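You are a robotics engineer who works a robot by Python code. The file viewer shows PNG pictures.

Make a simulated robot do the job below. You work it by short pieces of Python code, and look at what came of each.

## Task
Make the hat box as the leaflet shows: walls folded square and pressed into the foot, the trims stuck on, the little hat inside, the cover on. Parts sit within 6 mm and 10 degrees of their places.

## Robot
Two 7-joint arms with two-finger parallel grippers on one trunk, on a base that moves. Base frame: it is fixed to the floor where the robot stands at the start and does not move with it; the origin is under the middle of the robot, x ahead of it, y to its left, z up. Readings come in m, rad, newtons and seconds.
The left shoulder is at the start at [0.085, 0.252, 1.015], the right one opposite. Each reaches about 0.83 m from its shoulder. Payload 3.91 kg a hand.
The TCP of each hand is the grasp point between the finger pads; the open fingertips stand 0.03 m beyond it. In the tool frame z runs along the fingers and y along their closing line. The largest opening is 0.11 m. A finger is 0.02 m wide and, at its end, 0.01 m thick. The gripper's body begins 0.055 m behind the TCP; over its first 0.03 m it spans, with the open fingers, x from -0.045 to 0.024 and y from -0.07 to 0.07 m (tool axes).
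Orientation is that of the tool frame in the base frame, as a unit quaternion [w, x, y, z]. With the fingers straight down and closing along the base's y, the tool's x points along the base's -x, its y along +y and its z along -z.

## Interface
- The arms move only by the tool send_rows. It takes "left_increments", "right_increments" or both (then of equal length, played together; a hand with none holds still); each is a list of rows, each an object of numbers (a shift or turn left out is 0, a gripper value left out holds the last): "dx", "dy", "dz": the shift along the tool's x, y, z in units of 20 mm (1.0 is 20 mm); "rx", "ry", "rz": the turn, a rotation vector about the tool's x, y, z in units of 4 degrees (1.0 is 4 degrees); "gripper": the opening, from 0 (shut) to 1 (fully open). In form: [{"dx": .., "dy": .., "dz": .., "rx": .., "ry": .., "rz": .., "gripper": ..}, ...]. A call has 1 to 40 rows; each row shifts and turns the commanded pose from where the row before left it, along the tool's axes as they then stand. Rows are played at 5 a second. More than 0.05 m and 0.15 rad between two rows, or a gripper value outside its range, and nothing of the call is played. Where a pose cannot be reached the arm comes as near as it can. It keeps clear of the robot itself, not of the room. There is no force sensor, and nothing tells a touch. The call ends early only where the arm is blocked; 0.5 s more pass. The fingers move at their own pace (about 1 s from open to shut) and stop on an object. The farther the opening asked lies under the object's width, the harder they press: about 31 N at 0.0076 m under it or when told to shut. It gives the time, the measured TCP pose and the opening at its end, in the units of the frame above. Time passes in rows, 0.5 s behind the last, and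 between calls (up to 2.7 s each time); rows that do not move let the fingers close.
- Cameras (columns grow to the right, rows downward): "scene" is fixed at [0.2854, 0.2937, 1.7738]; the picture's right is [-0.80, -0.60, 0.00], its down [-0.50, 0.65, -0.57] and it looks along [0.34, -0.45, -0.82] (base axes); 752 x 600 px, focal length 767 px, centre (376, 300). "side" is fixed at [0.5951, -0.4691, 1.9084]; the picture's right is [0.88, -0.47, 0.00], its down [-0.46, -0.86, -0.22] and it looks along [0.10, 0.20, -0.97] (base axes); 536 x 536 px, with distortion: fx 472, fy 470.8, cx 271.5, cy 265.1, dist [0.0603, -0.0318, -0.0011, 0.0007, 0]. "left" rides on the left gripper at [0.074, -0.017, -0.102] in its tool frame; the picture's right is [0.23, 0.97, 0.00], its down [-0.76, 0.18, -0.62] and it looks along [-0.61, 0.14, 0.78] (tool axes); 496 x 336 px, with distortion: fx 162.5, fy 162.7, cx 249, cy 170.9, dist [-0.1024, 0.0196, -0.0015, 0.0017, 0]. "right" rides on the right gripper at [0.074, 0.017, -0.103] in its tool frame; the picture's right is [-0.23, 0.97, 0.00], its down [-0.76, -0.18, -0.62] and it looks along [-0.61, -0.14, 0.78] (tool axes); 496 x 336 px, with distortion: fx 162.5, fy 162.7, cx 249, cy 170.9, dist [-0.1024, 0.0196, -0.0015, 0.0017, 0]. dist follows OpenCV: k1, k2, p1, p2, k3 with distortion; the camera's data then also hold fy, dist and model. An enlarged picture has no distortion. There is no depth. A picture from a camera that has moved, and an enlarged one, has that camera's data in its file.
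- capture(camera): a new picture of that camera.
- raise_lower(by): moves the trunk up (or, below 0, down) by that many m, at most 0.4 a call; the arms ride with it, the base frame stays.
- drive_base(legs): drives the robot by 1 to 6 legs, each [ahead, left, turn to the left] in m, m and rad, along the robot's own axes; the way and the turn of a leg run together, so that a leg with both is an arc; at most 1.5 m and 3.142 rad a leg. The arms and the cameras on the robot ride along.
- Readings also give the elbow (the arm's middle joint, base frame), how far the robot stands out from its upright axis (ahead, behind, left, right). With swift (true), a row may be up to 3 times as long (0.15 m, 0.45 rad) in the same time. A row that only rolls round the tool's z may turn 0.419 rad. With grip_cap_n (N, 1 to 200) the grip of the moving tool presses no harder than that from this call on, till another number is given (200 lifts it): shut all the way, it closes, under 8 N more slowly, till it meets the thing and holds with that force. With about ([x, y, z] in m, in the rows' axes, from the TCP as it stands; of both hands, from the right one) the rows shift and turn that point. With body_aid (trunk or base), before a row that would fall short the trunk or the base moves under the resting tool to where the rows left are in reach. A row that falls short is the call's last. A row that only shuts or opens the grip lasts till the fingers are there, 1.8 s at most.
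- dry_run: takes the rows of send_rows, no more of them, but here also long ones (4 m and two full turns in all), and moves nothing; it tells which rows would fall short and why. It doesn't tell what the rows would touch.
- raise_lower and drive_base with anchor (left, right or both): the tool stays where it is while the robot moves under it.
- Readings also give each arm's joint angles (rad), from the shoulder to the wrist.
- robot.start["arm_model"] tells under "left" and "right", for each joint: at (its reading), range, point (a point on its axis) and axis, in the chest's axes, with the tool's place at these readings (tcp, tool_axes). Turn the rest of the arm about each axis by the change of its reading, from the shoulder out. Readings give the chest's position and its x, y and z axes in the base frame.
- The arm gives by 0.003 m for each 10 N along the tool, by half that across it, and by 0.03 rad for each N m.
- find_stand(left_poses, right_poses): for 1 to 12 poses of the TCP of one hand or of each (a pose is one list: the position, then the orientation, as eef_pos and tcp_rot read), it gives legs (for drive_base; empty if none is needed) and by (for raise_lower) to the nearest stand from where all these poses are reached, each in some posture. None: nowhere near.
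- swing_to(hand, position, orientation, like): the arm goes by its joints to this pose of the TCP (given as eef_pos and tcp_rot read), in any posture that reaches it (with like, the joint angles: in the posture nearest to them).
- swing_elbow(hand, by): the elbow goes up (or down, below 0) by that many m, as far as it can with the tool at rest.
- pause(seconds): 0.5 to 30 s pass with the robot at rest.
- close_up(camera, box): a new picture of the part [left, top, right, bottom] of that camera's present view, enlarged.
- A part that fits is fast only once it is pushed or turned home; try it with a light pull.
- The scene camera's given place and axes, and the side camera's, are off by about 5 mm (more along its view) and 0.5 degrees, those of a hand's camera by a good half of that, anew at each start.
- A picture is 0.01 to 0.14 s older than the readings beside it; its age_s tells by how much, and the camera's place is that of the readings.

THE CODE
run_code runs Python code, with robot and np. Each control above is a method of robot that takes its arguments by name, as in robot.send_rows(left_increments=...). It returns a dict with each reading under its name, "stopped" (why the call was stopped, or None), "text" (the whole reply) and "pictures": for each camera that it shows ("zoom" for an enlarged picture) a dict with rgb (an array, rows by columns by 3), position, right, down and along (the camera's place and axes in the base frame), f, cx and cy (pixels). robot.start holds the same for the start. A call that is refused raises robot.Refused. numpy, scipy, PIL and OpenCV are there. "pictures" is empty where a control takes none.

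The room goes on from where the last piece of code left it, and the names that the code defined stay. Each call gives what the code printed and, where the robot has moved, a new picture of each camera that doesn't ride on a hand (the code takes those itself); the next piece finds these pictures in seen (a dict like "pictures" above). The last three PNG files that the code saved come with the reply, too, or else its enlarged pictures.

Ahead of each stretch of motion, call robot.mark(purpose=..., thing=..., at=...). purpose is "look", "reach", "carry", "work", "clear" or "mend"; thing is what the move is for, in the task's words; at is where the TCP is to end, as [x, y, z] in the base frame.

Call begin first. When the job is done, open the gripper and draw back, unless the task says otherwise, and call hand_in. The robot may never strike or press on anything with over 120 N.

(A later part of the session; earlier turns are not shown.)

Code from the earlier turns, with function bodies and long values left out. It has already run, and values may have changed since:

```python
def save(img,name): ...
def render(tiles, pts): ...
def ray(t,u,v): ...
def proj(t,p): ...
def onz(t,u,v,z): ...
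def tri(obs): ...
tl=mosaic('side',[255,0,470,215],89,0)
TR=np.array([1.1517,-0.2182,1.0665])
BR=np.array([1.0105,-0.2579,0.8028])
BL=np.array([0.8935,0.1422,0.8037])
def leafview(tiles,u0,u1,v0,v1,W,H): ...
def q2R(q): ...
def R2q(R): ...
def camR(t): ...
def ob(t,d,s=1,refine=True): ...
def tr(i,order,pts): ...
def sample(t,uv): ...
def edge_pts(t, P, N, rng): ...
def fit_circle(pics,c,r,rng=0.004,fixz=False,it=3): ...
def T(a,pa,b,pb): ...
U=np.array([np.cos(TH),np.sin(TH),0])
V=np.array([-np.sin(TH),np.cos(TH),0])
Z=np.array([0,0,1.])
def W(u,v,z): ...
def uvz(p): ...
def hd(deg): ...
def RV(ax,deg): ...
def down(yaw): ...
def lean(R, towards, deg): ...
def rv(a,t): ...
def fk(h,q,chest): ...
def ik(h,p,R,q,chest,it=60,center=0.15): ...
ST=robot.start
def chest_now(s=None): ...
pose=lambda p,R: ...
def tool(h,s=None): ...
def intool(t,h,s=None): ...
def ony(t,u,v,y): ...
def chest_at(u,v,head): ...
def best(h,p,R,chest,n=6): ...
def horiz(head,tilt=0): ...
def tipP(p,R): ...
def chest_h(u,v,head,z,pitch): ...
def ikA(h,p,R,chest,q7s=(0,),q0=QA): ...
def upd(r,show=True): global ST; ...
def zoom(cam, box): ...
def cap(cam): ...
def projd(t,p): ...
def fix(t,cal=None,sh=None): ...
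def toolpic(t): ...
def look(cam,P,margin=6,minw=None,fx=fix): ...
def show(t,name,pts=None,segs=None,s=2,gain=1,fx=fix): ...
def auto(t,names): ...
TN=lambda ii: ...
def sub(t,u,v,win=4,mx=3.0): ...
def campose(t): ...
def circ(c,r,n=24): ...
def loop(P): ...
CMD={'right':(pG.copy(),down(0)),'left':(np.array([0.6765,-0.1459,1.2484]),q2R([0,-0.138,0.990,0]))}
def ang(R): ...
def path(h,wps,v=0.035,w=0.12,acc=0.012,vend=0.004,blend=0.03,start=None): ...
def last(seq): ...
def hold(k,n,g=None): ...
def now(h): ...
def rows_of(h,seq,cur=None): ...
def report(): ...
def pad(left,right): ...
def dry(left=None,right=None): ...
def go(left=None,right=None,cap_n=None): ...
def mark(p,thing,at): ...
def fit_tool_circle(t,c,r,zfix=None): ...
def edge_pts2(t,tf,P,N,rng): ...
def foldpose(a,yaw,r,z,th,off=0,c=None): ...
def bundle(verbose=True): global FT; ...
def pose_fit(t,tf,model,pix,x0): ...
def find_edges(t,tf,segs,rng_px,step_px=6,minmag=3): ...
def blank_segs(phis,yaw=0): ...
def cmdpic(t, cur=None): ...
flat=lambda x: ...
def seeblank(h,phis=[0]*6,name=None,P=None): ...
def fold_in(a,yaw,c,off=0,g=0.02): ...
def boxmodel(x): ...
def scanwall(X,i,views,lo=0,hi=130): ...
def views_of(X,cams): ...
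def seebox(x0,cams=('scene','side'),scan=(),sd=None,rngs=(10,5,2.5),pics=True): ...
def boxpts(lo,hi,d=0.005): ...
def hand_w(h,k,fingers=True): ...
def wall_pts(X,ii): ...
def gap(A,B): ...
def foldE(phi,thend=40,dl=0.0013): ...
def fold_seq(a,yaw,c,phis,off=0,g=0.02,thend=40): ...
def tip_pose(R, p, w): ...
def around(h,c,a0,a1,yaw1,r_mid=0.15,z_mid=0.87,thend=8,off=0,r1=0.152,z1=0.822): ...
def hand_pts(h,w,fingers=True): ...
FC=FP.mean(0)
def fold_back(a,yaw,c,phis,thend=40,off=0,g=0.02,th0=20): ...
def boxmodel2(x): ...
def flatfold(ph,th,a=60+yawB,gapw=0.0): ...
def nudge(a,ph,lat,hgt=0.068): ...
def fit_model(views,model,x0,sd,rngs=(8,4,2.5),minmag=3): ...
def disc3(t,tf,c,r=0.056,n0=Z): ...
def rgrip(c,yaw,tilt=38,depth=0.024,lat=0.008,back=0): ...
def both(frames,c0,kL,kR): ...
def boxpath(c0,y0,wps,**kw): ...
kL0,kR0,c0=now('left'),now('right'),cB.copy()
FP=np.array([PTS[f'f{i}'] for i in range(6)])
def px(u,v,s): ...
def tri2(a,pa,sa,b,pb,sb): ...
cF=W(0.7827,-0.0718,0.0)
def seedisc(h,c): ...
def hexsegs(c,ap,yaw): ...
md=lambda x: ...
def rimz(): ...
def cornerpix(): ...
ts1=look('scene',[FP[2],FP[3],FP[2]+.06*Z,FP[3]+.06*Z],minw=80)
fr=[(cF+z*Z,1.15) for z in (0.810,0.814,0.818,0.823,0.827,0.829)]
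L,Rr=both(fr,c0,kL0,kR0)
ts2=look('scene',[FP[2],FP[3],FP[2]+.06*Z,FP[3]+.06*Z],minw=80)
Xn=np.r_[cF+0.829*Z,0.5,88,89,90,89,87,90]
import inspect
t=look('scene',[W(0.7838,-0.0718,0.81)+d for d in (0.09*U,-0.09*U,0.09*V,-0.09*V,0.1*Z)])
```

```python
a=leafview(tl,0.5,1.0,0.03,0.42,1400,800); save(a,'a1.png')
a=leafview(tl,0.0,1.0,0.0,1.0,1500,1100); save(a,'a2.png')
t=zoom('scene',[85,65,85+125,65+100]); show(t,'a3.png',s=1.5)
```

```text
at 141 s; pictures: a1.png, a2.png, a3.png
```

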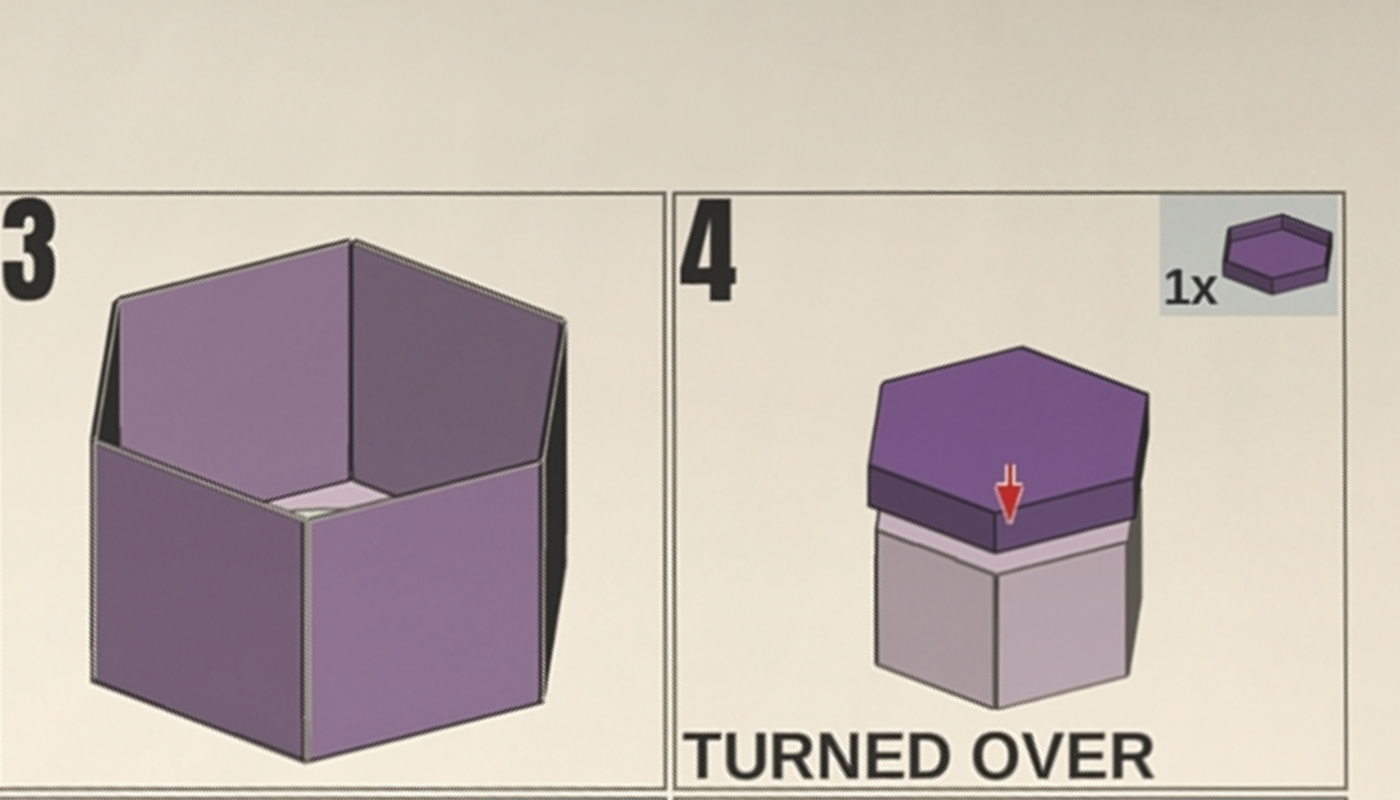

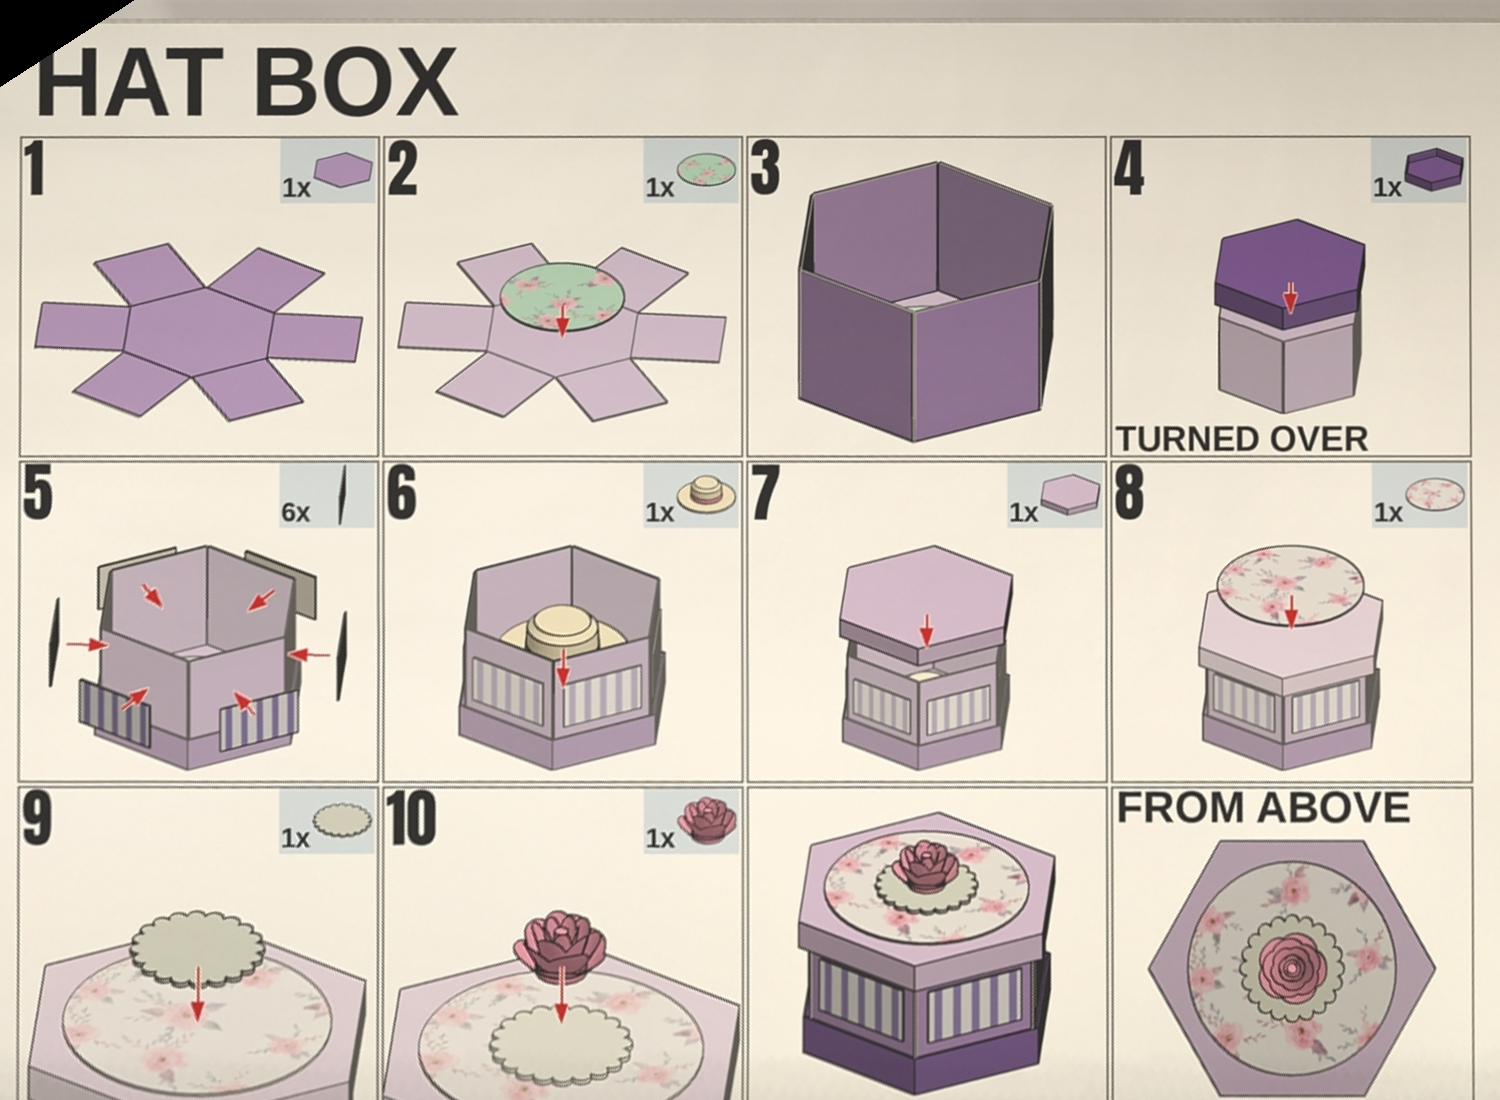

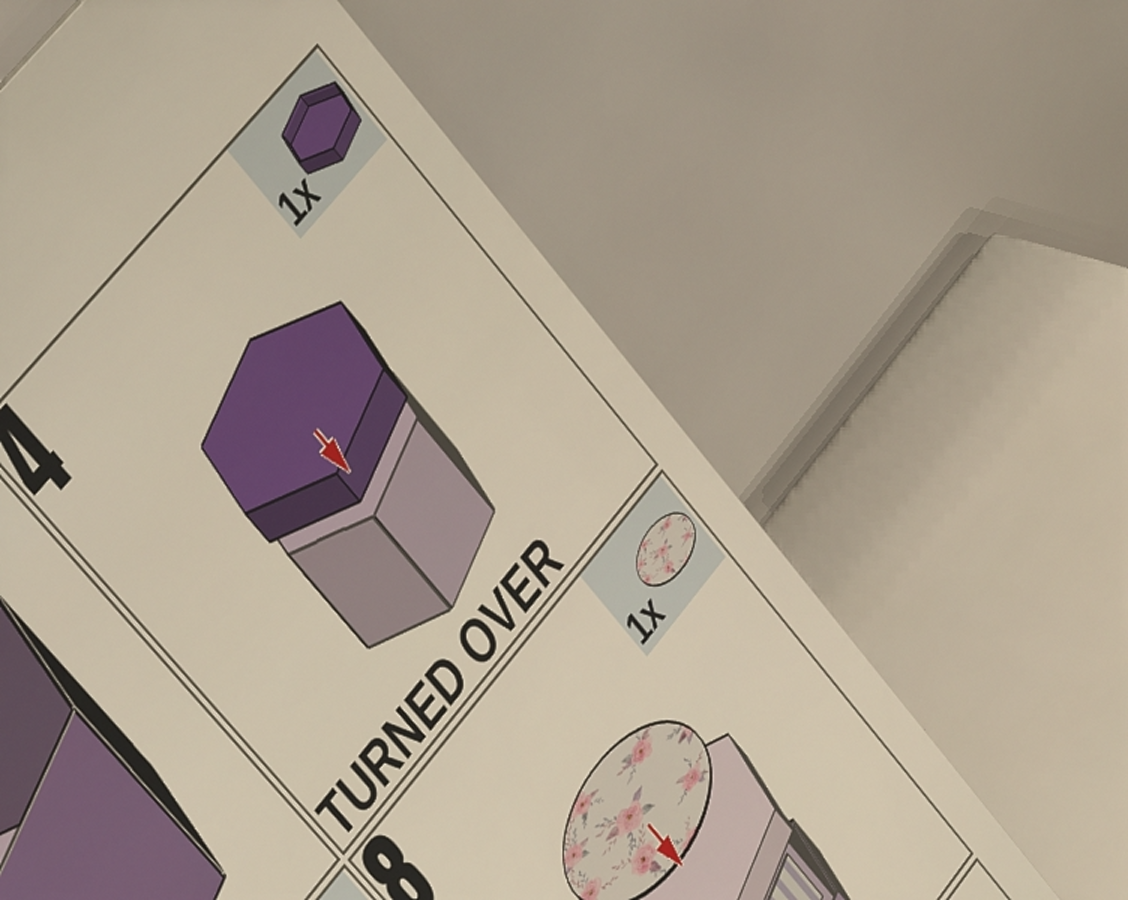

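```python
print(np.linalg.norm(BR-BL),np.linalg.norm(TR-BR))
LW=np.linalg.norm(BR-BL); LH=np.linalg.norm(TR-BR)
def lpanel(cx,cy,half,N=1100,tiles=None):
    # cx,cy in 1500x1100 picture px ; half in m
    u=cx/1500; v=cy/1100
    return leafview(tiles or tl,u-half/LW,u+half/LW,v-half/LH,v+half/LH,N,N)
save(lpanel(562,655,0.04),'a1.png'); save(lpanel(187,655,0.04),'a2.png'); save(lpanel(926,955,0.045),'a3.png')
```

```text
0.41685707382746906 0.30174694696052856
at 141 s; pictures: a1.png, a2.png, a3.png
```

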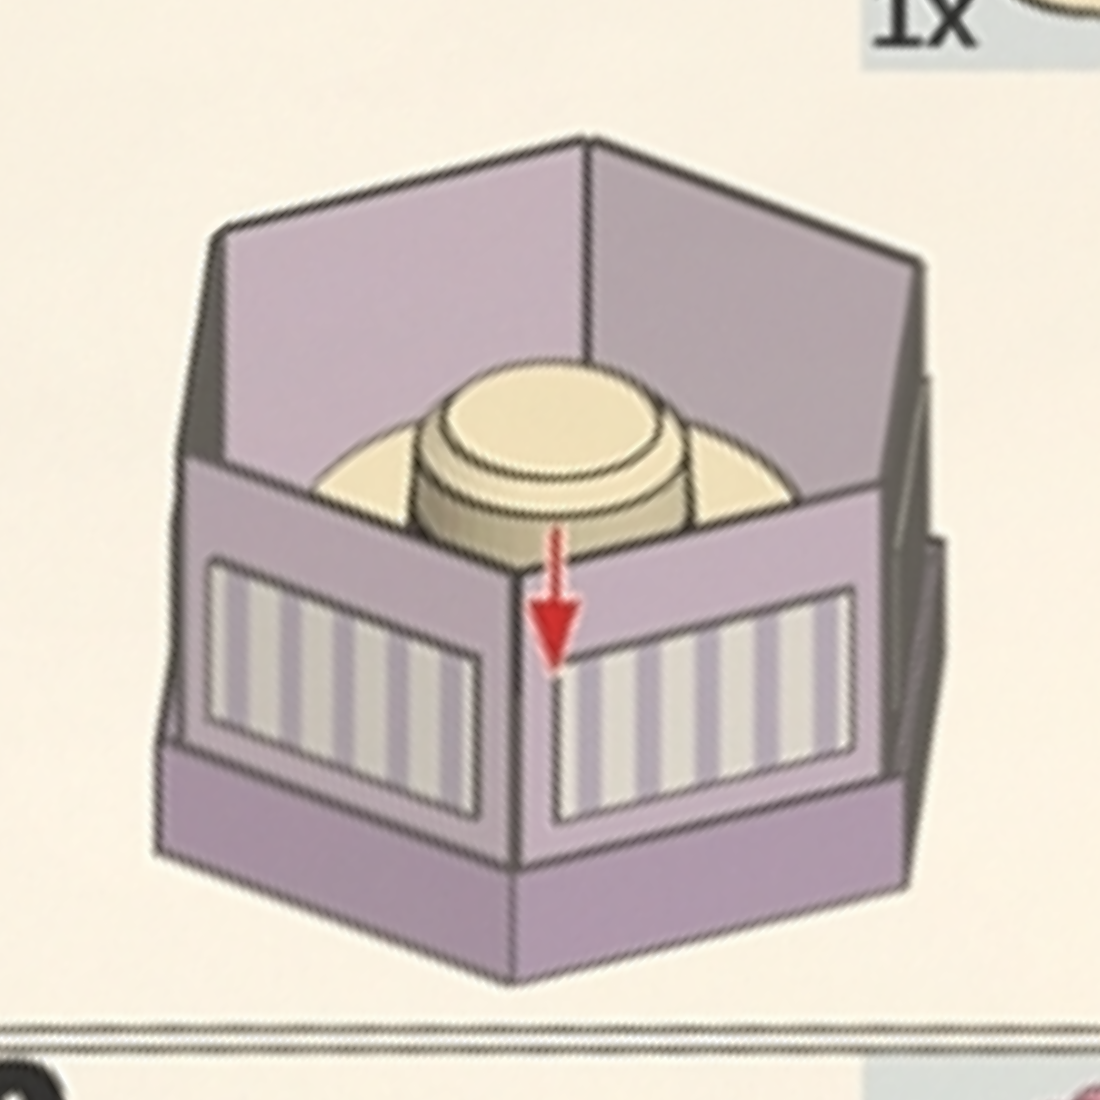

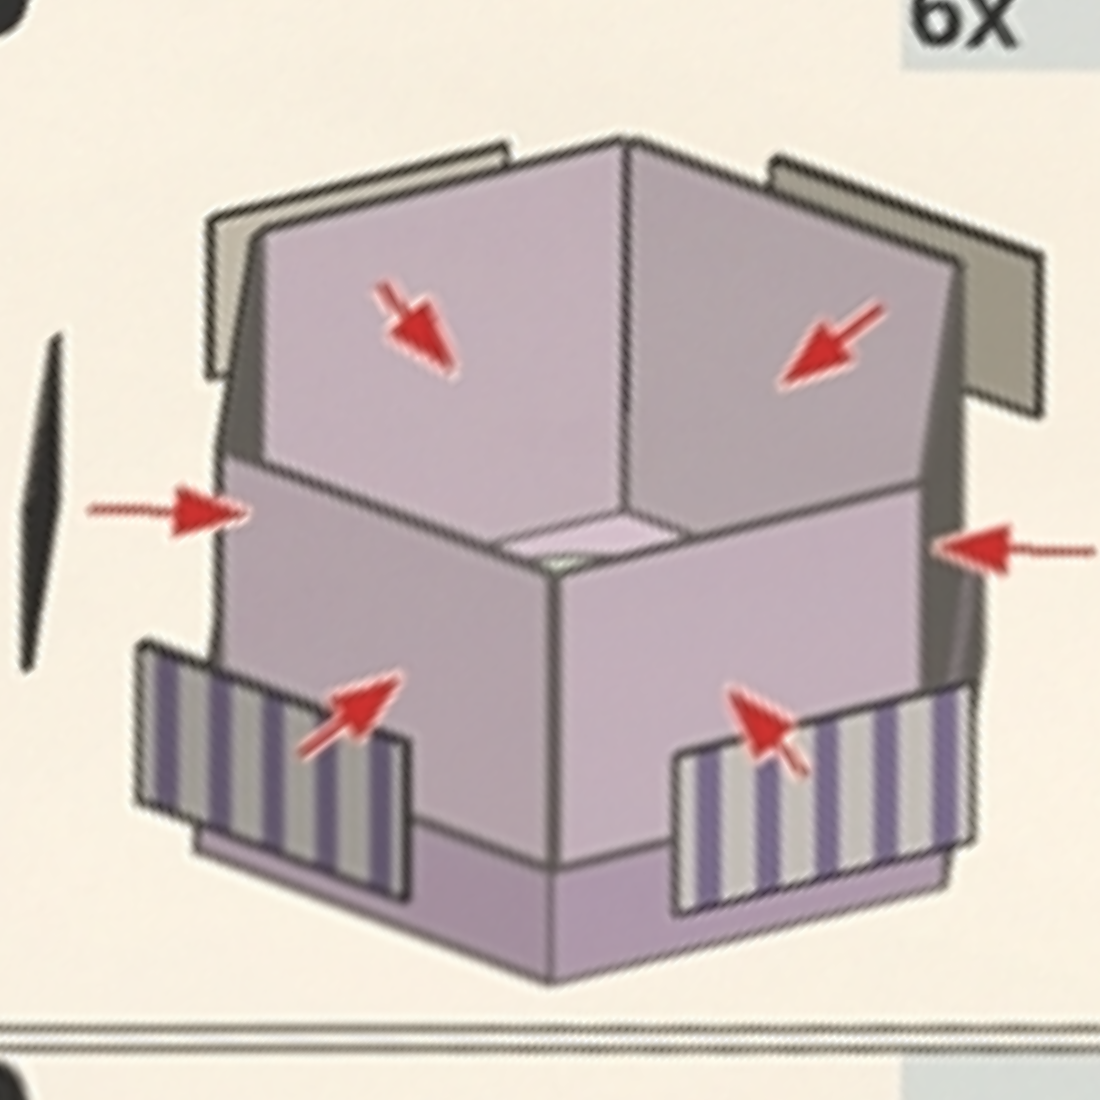

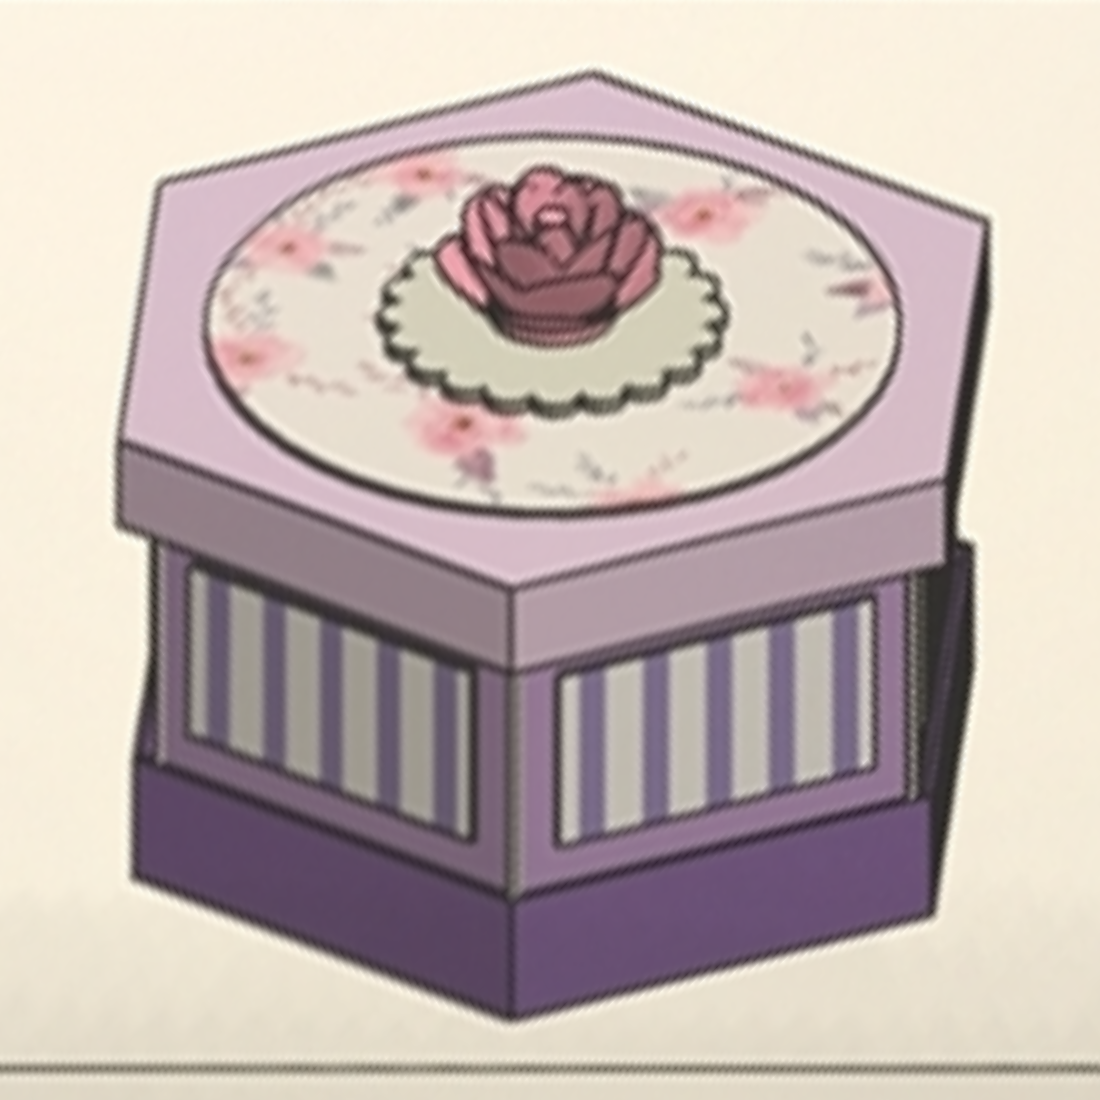

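```python
print('Xn',uvz(Xn[:3]),Xn[3:].round(1))
seat=cF+Z*0.813
L_,R_=both([(seat,1.15)],c0,kL0,kR0)
print(uvz(L_[0][0]),uvz(R_[0][0]))
Xs=np.r_[seat,0.3,[90]*6]
for back in (0,0.03,0.05):
  kr=(R_[0][0]-back*R_[0][1][:,2],R_[0][1],0.016)
  for off in (0,0.015,0.03,0.04):
    for yw in (30,0):
        kl=(seat+off*hd(120)+Z*(0.0015+0.03),down(yw),0.0)
        print(back,off,yw,'gap hands',round(gap(hand_w('left',kl),hand_w('right',kr)),4),'walls',round(gap(hand_w('left',kl),wall_pts(Xs,range(6))),4))
```

```text
Xn [ 0.7827 -0.0718  0.829 ] [ 0.5 88.  89.  90.  89.  87.  90. ]
[ 0.7489 -0.0146  0.888 ] [ 0.8007 -0.1376  0.8953]
0 0 30 gap hands 1 walls 7
0 0 0 gap hands 1 walls 7
0 0.015 30 gap hands 1 walls 7
0 0.015 0 gap hands 1 walls 7
0 0.03 30 gap hands 2 walls 7
0 0.03 0 gap hands 1 walls 7
0 0.04 30 gap hands 12 walls 3
0 0.04 0 gap hands 1 walls 2
0.03 0 30 gap hands 2 walls 7
0.03 0 0 gap hands 1 walls 7
0.03 0.015 30 gap hands 1 walls 7
0.03 0.015 0 gap hands 1 walls 7
0.03 0.03 30 gap hands 2 walls 7
0.03 0.03 0 gap hands 10 walls 7
0.03 0.04 30 gap hands 12 walls 3
0.03 0.04 0 gap hands 15 walls 2
0.05 0 30 gap hands 2 walls 7
0.05 0 0 gap hands 1 walls 7
0.05 0.015 30 gap hands 1 walls 7
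0.05 0.015 0 gap hands 4 walls 7
0.05 0.03 30 gap hands 2 walls 7
0.05 0.03 0 gap hands 17 walls 7
0.05 0.04 30 gap hands 12 walls 3
0.05 0.04 0 gap hands 26 walls 2
at 141 s; pictures: none, as the robot has not moved
```

```python
fr=boxpath(cF+Z*0.829,1.15,[(cF+Z*0.8115,1.15)],v=0.008,acc=0.004,vend=0.002)
L,Rr=both(fr,c0,kL0,kR0)
kLs,kRs=L[-1],Rr[-1]
mark('work','box pressed into the foot',kLs[0])
L+=hold(kLs,3,0.014); Rr+=hold(kRs,3,0.012)
pp_=seat+0.037*hd(120.3); Rl_=kLs[1]
pHov=pp_+Z*(0.0015+0.03+0.004)
up1=kLs[0]+Z*0.036
s=path('left',[(up1,Rl_,0.014),(np.r_[pp_[:2],up1[2]],Rl_,0.004),(pHov+Z*0.04,Rl_,0.0),(pHov,Rl_,0.0)],v=0.02,blend=0.010,start=L[-1])
Rk=Rr[-1]
print([ (gap(hand_w('left',k),hand_w('right',Rk)),gap(hand_w('left',k),wall_pts(Xs,range(6)))) for k in s])
L+=s
go(left=L,right=Rr)
Pz=[W(0.7838,-0.0718,0.81)+d for d in (0.08*U,-0.08*U,0.08*V,-0.08*V,0.09*Z)]
tb0=look('scene',Pz); show(tb0,'a1.png',s=1.5)
tb0r=cap('right'); show(tb0r,'a2.png',s=2.5)
tb0l=cap('left'); show(tb0l,'a3.png',s=2.5)
```

```text
[(16, 6), (20, 6), (28, 2), (25, 10), (11, 10), (8, 11), (8, 11), (8, 6), (8, 6)]
["left joints allow a turn about the tool's z of: [1.047, -4.887]", "right joints allow a turn about the tool's z of: [5.411, -0.349]", 'stopped in row 16 (left hand): the arm was blocked; the commanded pose is now the measured one']
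STOPPED stopped in row 16 (left hand): the arm was blocked; the commanded pose is now the measured one
left uvz [ 0.764  -0.0399  0.8485] err mm [10.3 -9.5 56. ] fk [10.2 -8.7 56.1] rot [-1.2 -1.8  0.1] grip 0.0056 q [ 1.76  0.81 -1.71  1.56 -1.67  1.3  -1.83]
right uvz [ 0.8007 -0.1376  0.8938] err mm [-1.3 -0.3  1. ] fk [ 0.4 -0.7  1.3] rot [-0.1 -0.   0.1] grip 0.012 q [ 1.8  -0.28 -2.05  1.05 -2.21  0.73 -1.86]
Traceback (most recent call last):
  File "code96", line 14, in <module>
    go(left=L,right=Rr)
    ~~^^^^^^^^^^^^^^^^^
  File "code28", line 55, in go
    if r['stopped']: print('STOPPED',r['stopped']); report(); raise RuntimeError('stopped')
                                                              ^^^^^^^^^^^^^^^^^^^^^^^^^^^^^
RuntimeError: stopped
at 144 s; pictures: scene, side
```

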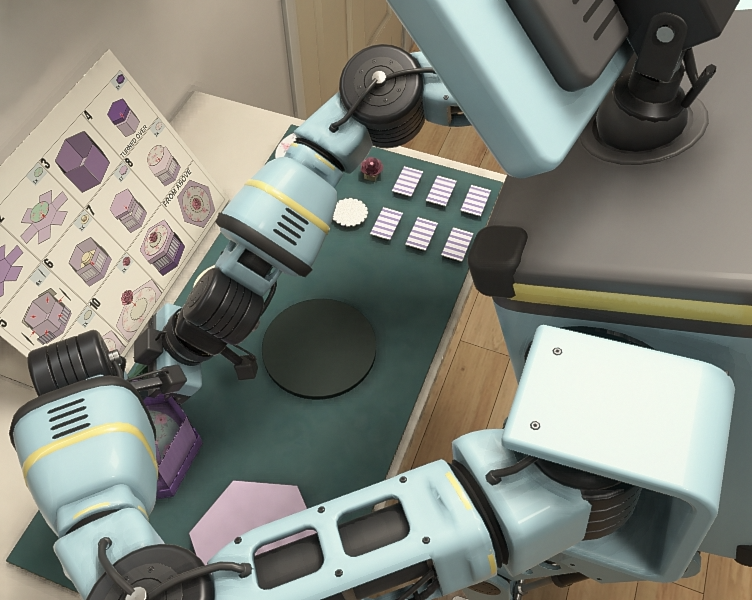

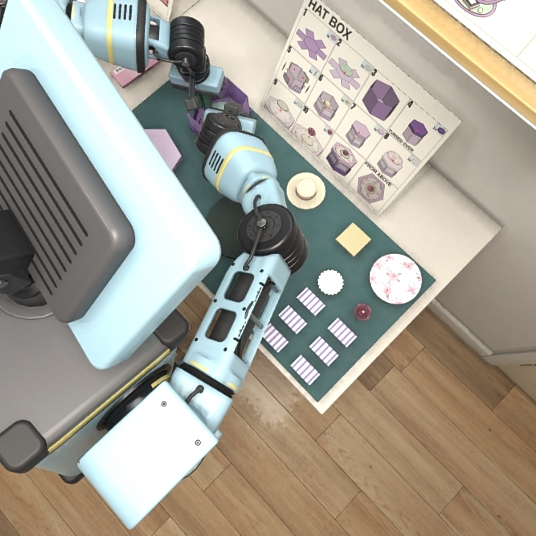

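```python
print({k:ST[k] for k in ST if 'eef' in k or 'grip' in k or 'tcp' in k or 'chest p' in k})
print(uvz(np.array(ST['left_eef_pos'])))
for k in s: print(uvz(k[0]),round(k[2],4))
Pz=[W(0.7838,-0.0718,0.81)+d for d in (0.08*U,-0.08*U,0.08*V,-0.08*V,0.19*Z)]
tb0=look('scene',Pz); show(tb0,'a1.png',s=1.5)
tb0r=cap('right'); show(tb0r,'a2.png',s=2.5)
tb0l=cap('left'); show(tb0l,'a3.png',s=2.5)
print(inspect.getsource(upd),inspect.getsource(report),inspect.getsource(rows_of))
```

```text
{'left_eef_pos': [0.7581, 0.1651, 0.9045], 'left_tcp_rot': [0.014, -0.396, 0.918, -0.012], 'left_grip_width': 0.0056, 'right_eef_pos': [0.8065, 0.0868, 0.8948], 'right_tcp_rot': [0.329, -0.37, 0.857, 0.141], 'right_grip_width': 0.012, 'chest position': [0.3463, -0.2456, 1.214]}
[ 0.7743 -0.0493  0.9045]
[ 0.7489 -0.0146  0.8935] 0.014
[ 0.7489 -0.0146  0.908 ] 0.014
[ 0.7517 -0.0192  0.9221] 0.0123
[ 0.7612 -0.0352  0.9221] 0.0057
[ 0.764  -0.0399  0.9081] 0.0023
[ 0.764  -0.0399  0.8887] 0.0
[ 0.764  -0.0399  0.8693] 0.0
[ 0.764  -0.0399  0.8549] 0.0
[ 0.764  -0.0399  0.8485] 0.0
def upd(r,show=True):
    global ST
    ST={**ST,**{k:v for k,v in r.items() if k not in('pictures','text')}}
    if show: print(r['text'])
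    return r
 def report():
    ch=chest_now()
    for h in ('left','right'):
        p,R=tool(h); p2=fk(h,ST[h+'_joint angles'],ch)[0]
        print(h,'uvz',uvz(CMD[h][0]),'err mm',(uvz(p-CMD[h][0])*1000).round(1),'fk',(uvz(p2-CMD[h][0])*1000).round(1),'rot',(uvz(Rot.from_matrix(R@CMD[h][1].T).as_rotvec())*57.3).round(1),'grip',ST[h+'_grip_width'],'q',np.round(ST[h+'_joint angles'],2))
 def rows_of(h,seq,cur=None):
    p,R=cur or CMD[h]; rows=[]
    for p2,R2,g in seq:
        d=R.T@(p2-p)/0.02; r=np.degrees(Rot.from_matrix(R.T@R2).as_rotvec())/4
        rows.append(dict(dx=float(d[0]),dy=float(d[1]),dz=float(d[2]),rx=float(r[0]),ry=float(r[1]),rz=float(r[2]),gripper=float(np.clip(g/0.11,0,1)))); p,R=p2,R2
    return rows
at 144 s; pictures: a1.png, a2.png, a3.png
```

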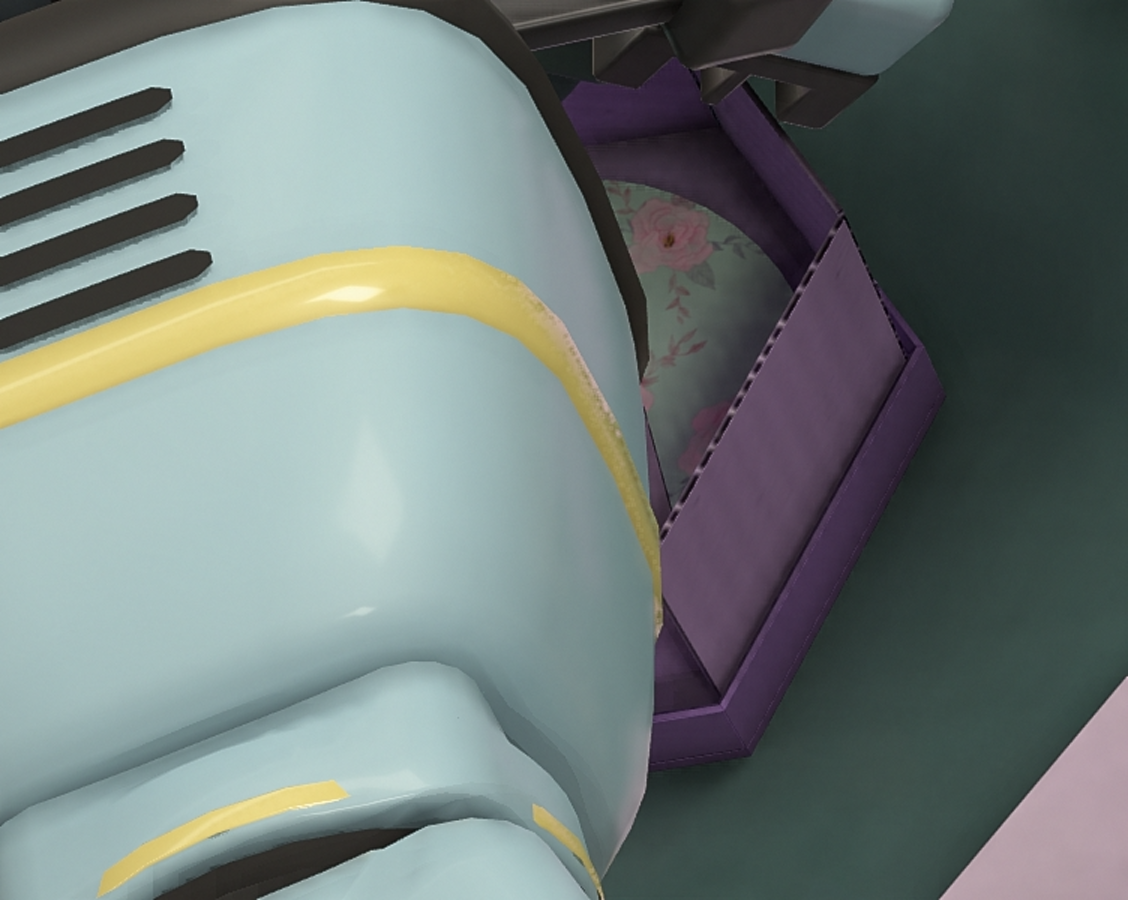

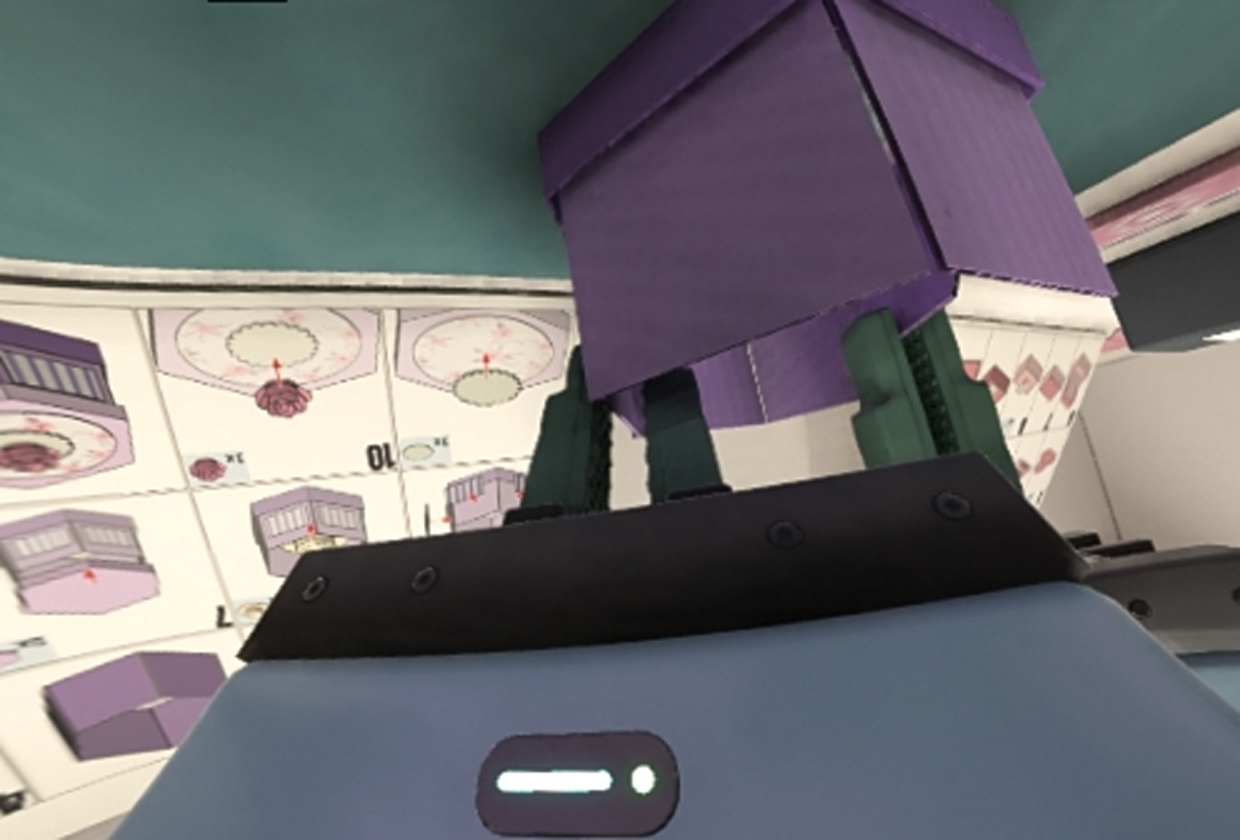

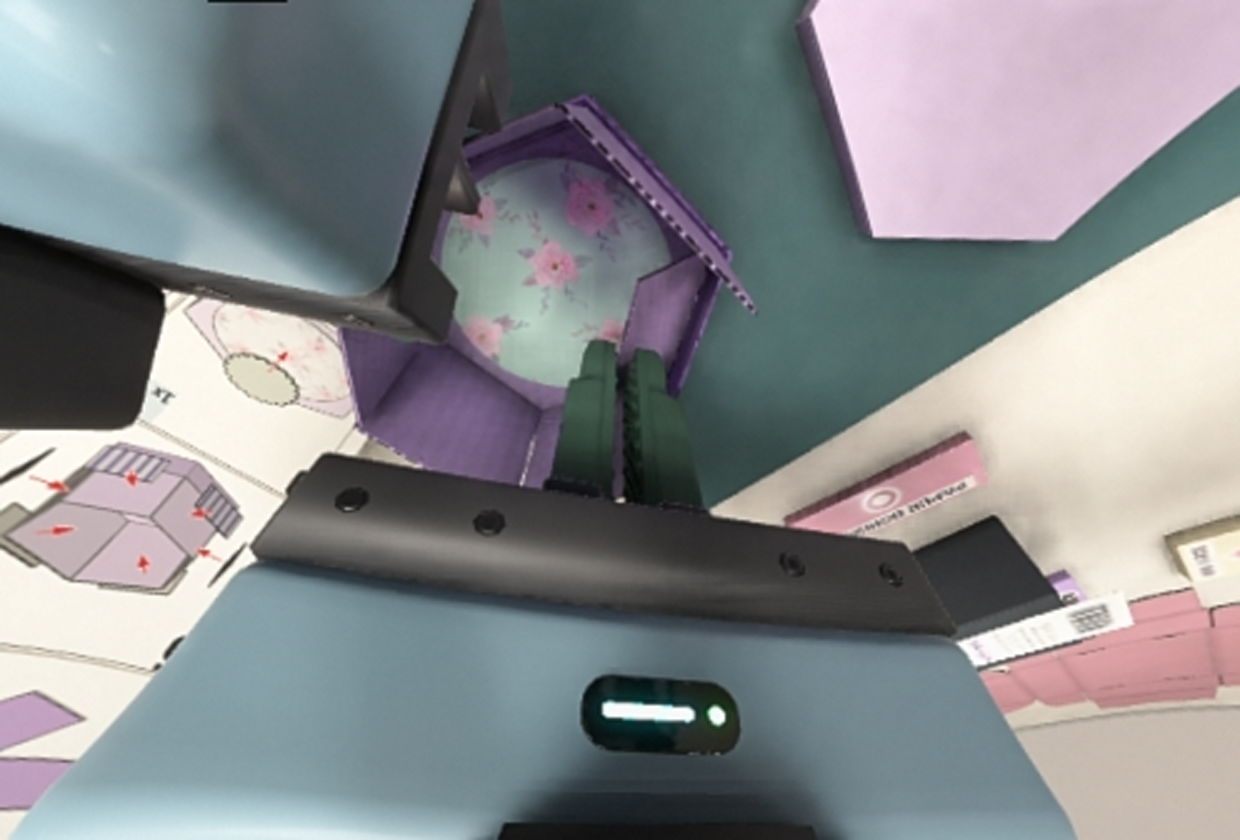

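```python
for h in ('left','right'):
    print(h,uvz(tool(h)[0]),uvz(fk(h,ST[h+'_joint angles'],chest_now())[0]))
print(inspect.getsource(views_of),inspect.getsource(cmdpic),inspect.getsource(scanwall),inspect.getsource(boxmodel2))
t=zoom('left',[150,20,150+180,20+200]); show(t,'a1.png',s=2,gain=1.4)
t2=zoom('right',[200,0,200+270,183]); show(t2,'a2.png',s=2,gain=1.4)
t3=look('side',Pz); show(t3,'a3.png',s=2,gain=1.2)
```

```text
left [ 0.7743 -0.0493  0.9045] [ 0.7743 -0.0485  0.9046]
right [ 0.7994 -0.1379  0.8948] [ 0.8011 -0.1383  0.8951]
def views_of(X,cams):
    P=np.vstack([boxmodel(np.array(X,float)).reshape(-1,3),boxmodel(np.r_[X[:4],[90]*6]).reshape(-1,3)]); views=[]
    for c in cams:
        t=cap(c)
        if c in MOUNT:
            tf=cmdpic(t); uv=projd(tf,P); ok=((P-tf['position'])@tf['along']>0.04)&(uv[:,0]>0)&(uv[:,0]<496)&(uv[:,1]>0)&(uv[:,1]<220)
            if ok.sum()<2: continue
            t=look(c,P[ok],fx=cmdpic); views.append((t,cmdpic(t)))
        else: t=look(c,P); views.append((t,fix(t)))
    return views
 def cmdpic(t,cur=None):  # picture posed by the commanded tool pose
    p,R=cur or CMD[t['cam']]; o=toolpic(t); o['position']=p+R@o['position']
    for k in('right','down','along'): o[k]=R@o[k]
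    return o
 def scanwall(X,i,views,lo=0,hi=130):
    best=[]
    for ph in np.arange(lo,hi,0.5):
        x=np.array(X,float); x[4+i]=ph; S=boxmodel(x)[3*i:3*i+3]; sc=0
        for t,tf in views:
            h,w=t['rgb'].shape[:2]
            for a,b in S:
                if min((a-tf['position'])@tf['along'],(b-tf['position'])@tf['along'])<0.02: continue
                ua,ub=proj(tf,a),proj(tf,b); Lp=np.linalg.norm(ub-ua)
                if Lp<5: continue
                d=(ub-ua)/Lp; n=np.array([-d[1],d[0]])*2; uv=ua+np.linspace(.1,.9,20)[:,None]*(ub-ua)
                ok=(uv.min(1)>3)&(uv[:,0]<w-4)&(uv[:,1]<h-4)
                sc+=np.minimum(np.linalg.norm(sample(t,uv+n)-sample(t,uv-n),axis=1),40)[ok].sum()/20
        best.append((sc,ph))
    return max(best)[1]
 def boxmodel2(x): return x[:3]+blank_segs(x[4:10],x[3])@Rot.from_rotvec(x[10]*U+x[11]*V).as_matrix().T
at 144 s; pictures: a1.png, a2.png, a3.png
```

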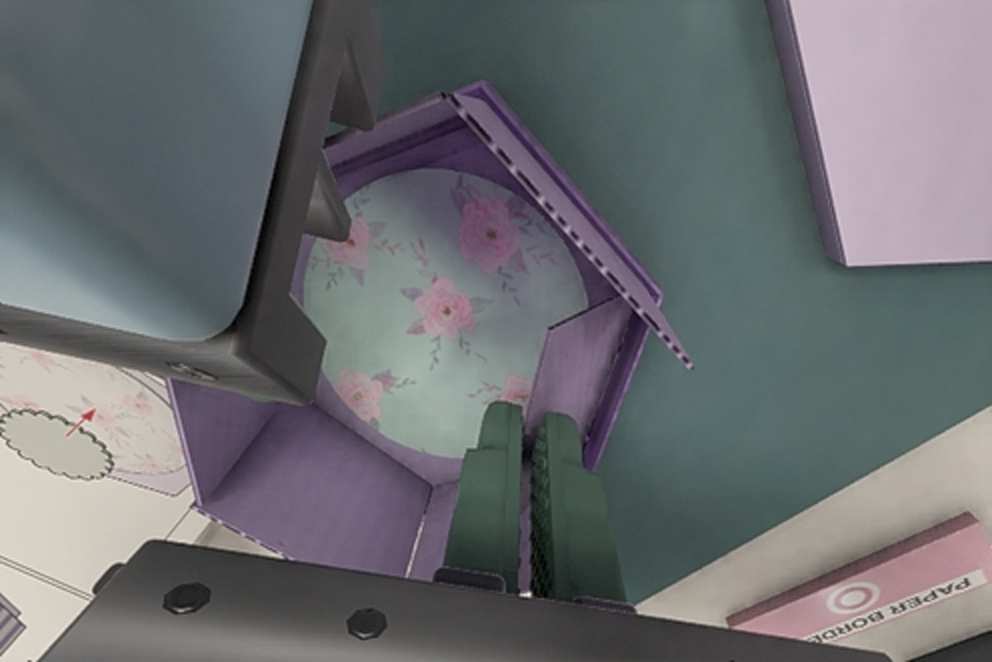

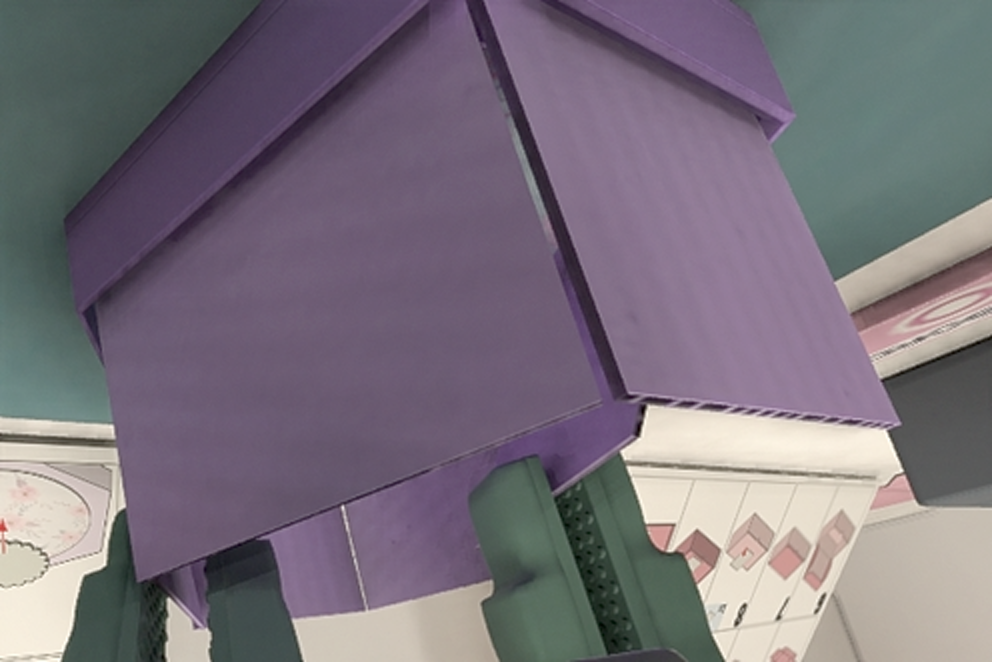

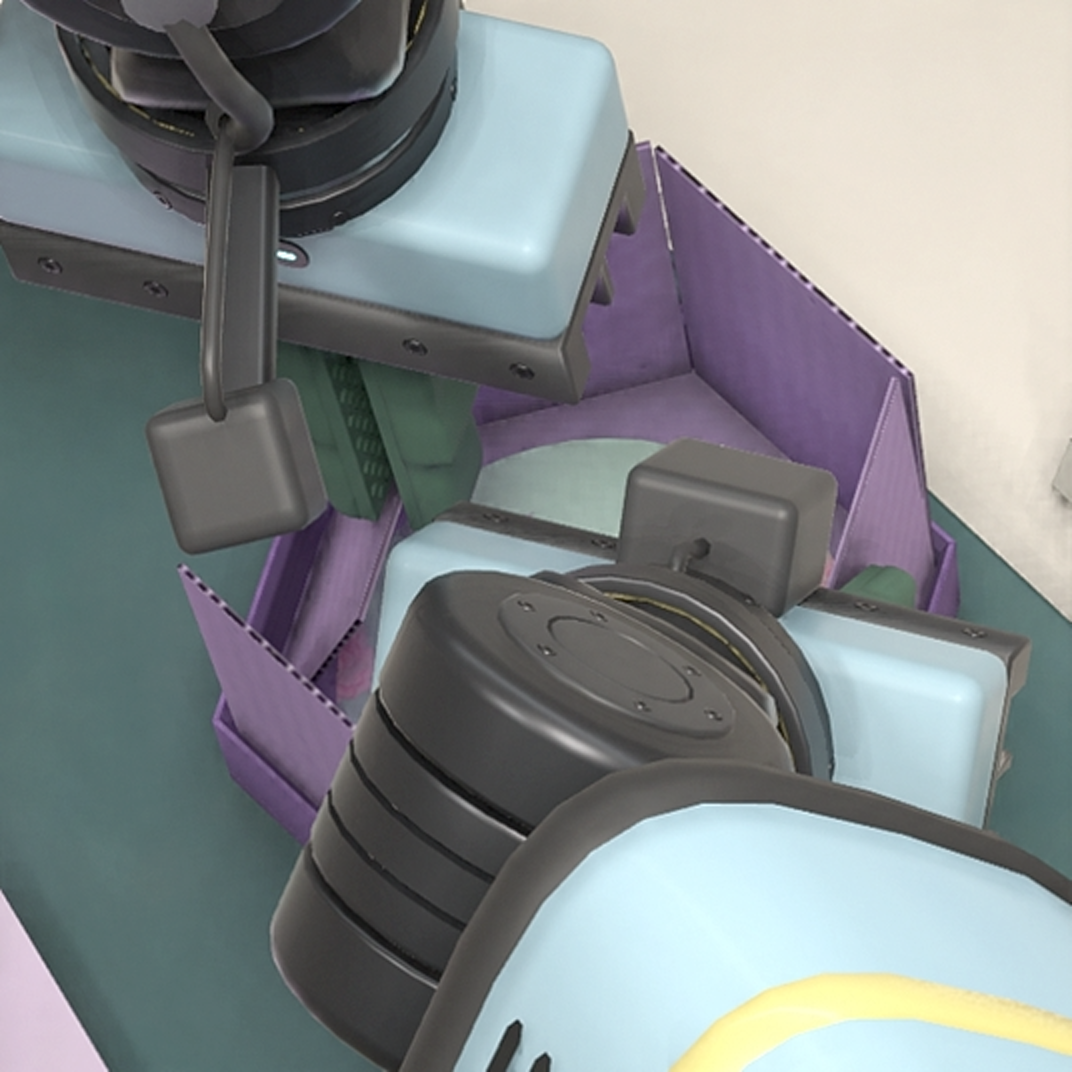

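```python
def sync(h):
    p,R=tool(h); p2,R2=fk(h,ST[h+'_joint angles'],chest_now())[:2]
    CMD[h]=(p,R)
sync('left')
print(uvz(CMD['right'][0]))
X0=np.r_[seat,0.3,90,90,122,90,90,90]
X1=seebox(X0,cams=('scene','side','left','right'),sd=[.004,.004,.002,3]+[4]*6,rngs=(16,8,4,2.5),pics=False)
vs=views_of(X1,('scene','side','left','right'))
def footsegs(x): return np.vstack([hexsegs(x[:3],0.0694,x[3]),hexsegs(x[:3]-Z*0.0243,0.0694,x[3])])
xf0=np.r_[FC,0.3]
xf,q=fit_model([(a,b) for a,b in vs],footsegs,xf0,[.004,.004,.001,3],rngs=(14,7,3)); print('foot',uvz(xf[:3]),xf[3],q)
for i,k in enumerate((0,2,3)):
    t,tf=vs[k]; show(t,f'a{i+1}.png',segs=list(boxmodel(X1))+list(footsegs(xf)),fx=lambda _:tf,s={'scene':1.5}.get(t['cam'],2.2),gain=1.3)
```

```text
[ 0.8007 -0.1376  0.8938]
('scene', 'side', 'left', 'right') box [ 0.7858 -0.0742  0.813 ] yaw 1.3 walls [ 90.2  86.3 120.9  90.5  89.7  88.7] n=478 inl=0.45 med=0.77
foot [ 0.7837 -0.0731  0.8327] -0.9396091795973357 n=347 inl=0.32 med=1.30
at 144 s; pictures: a1.png, a2.png, a3.png
```

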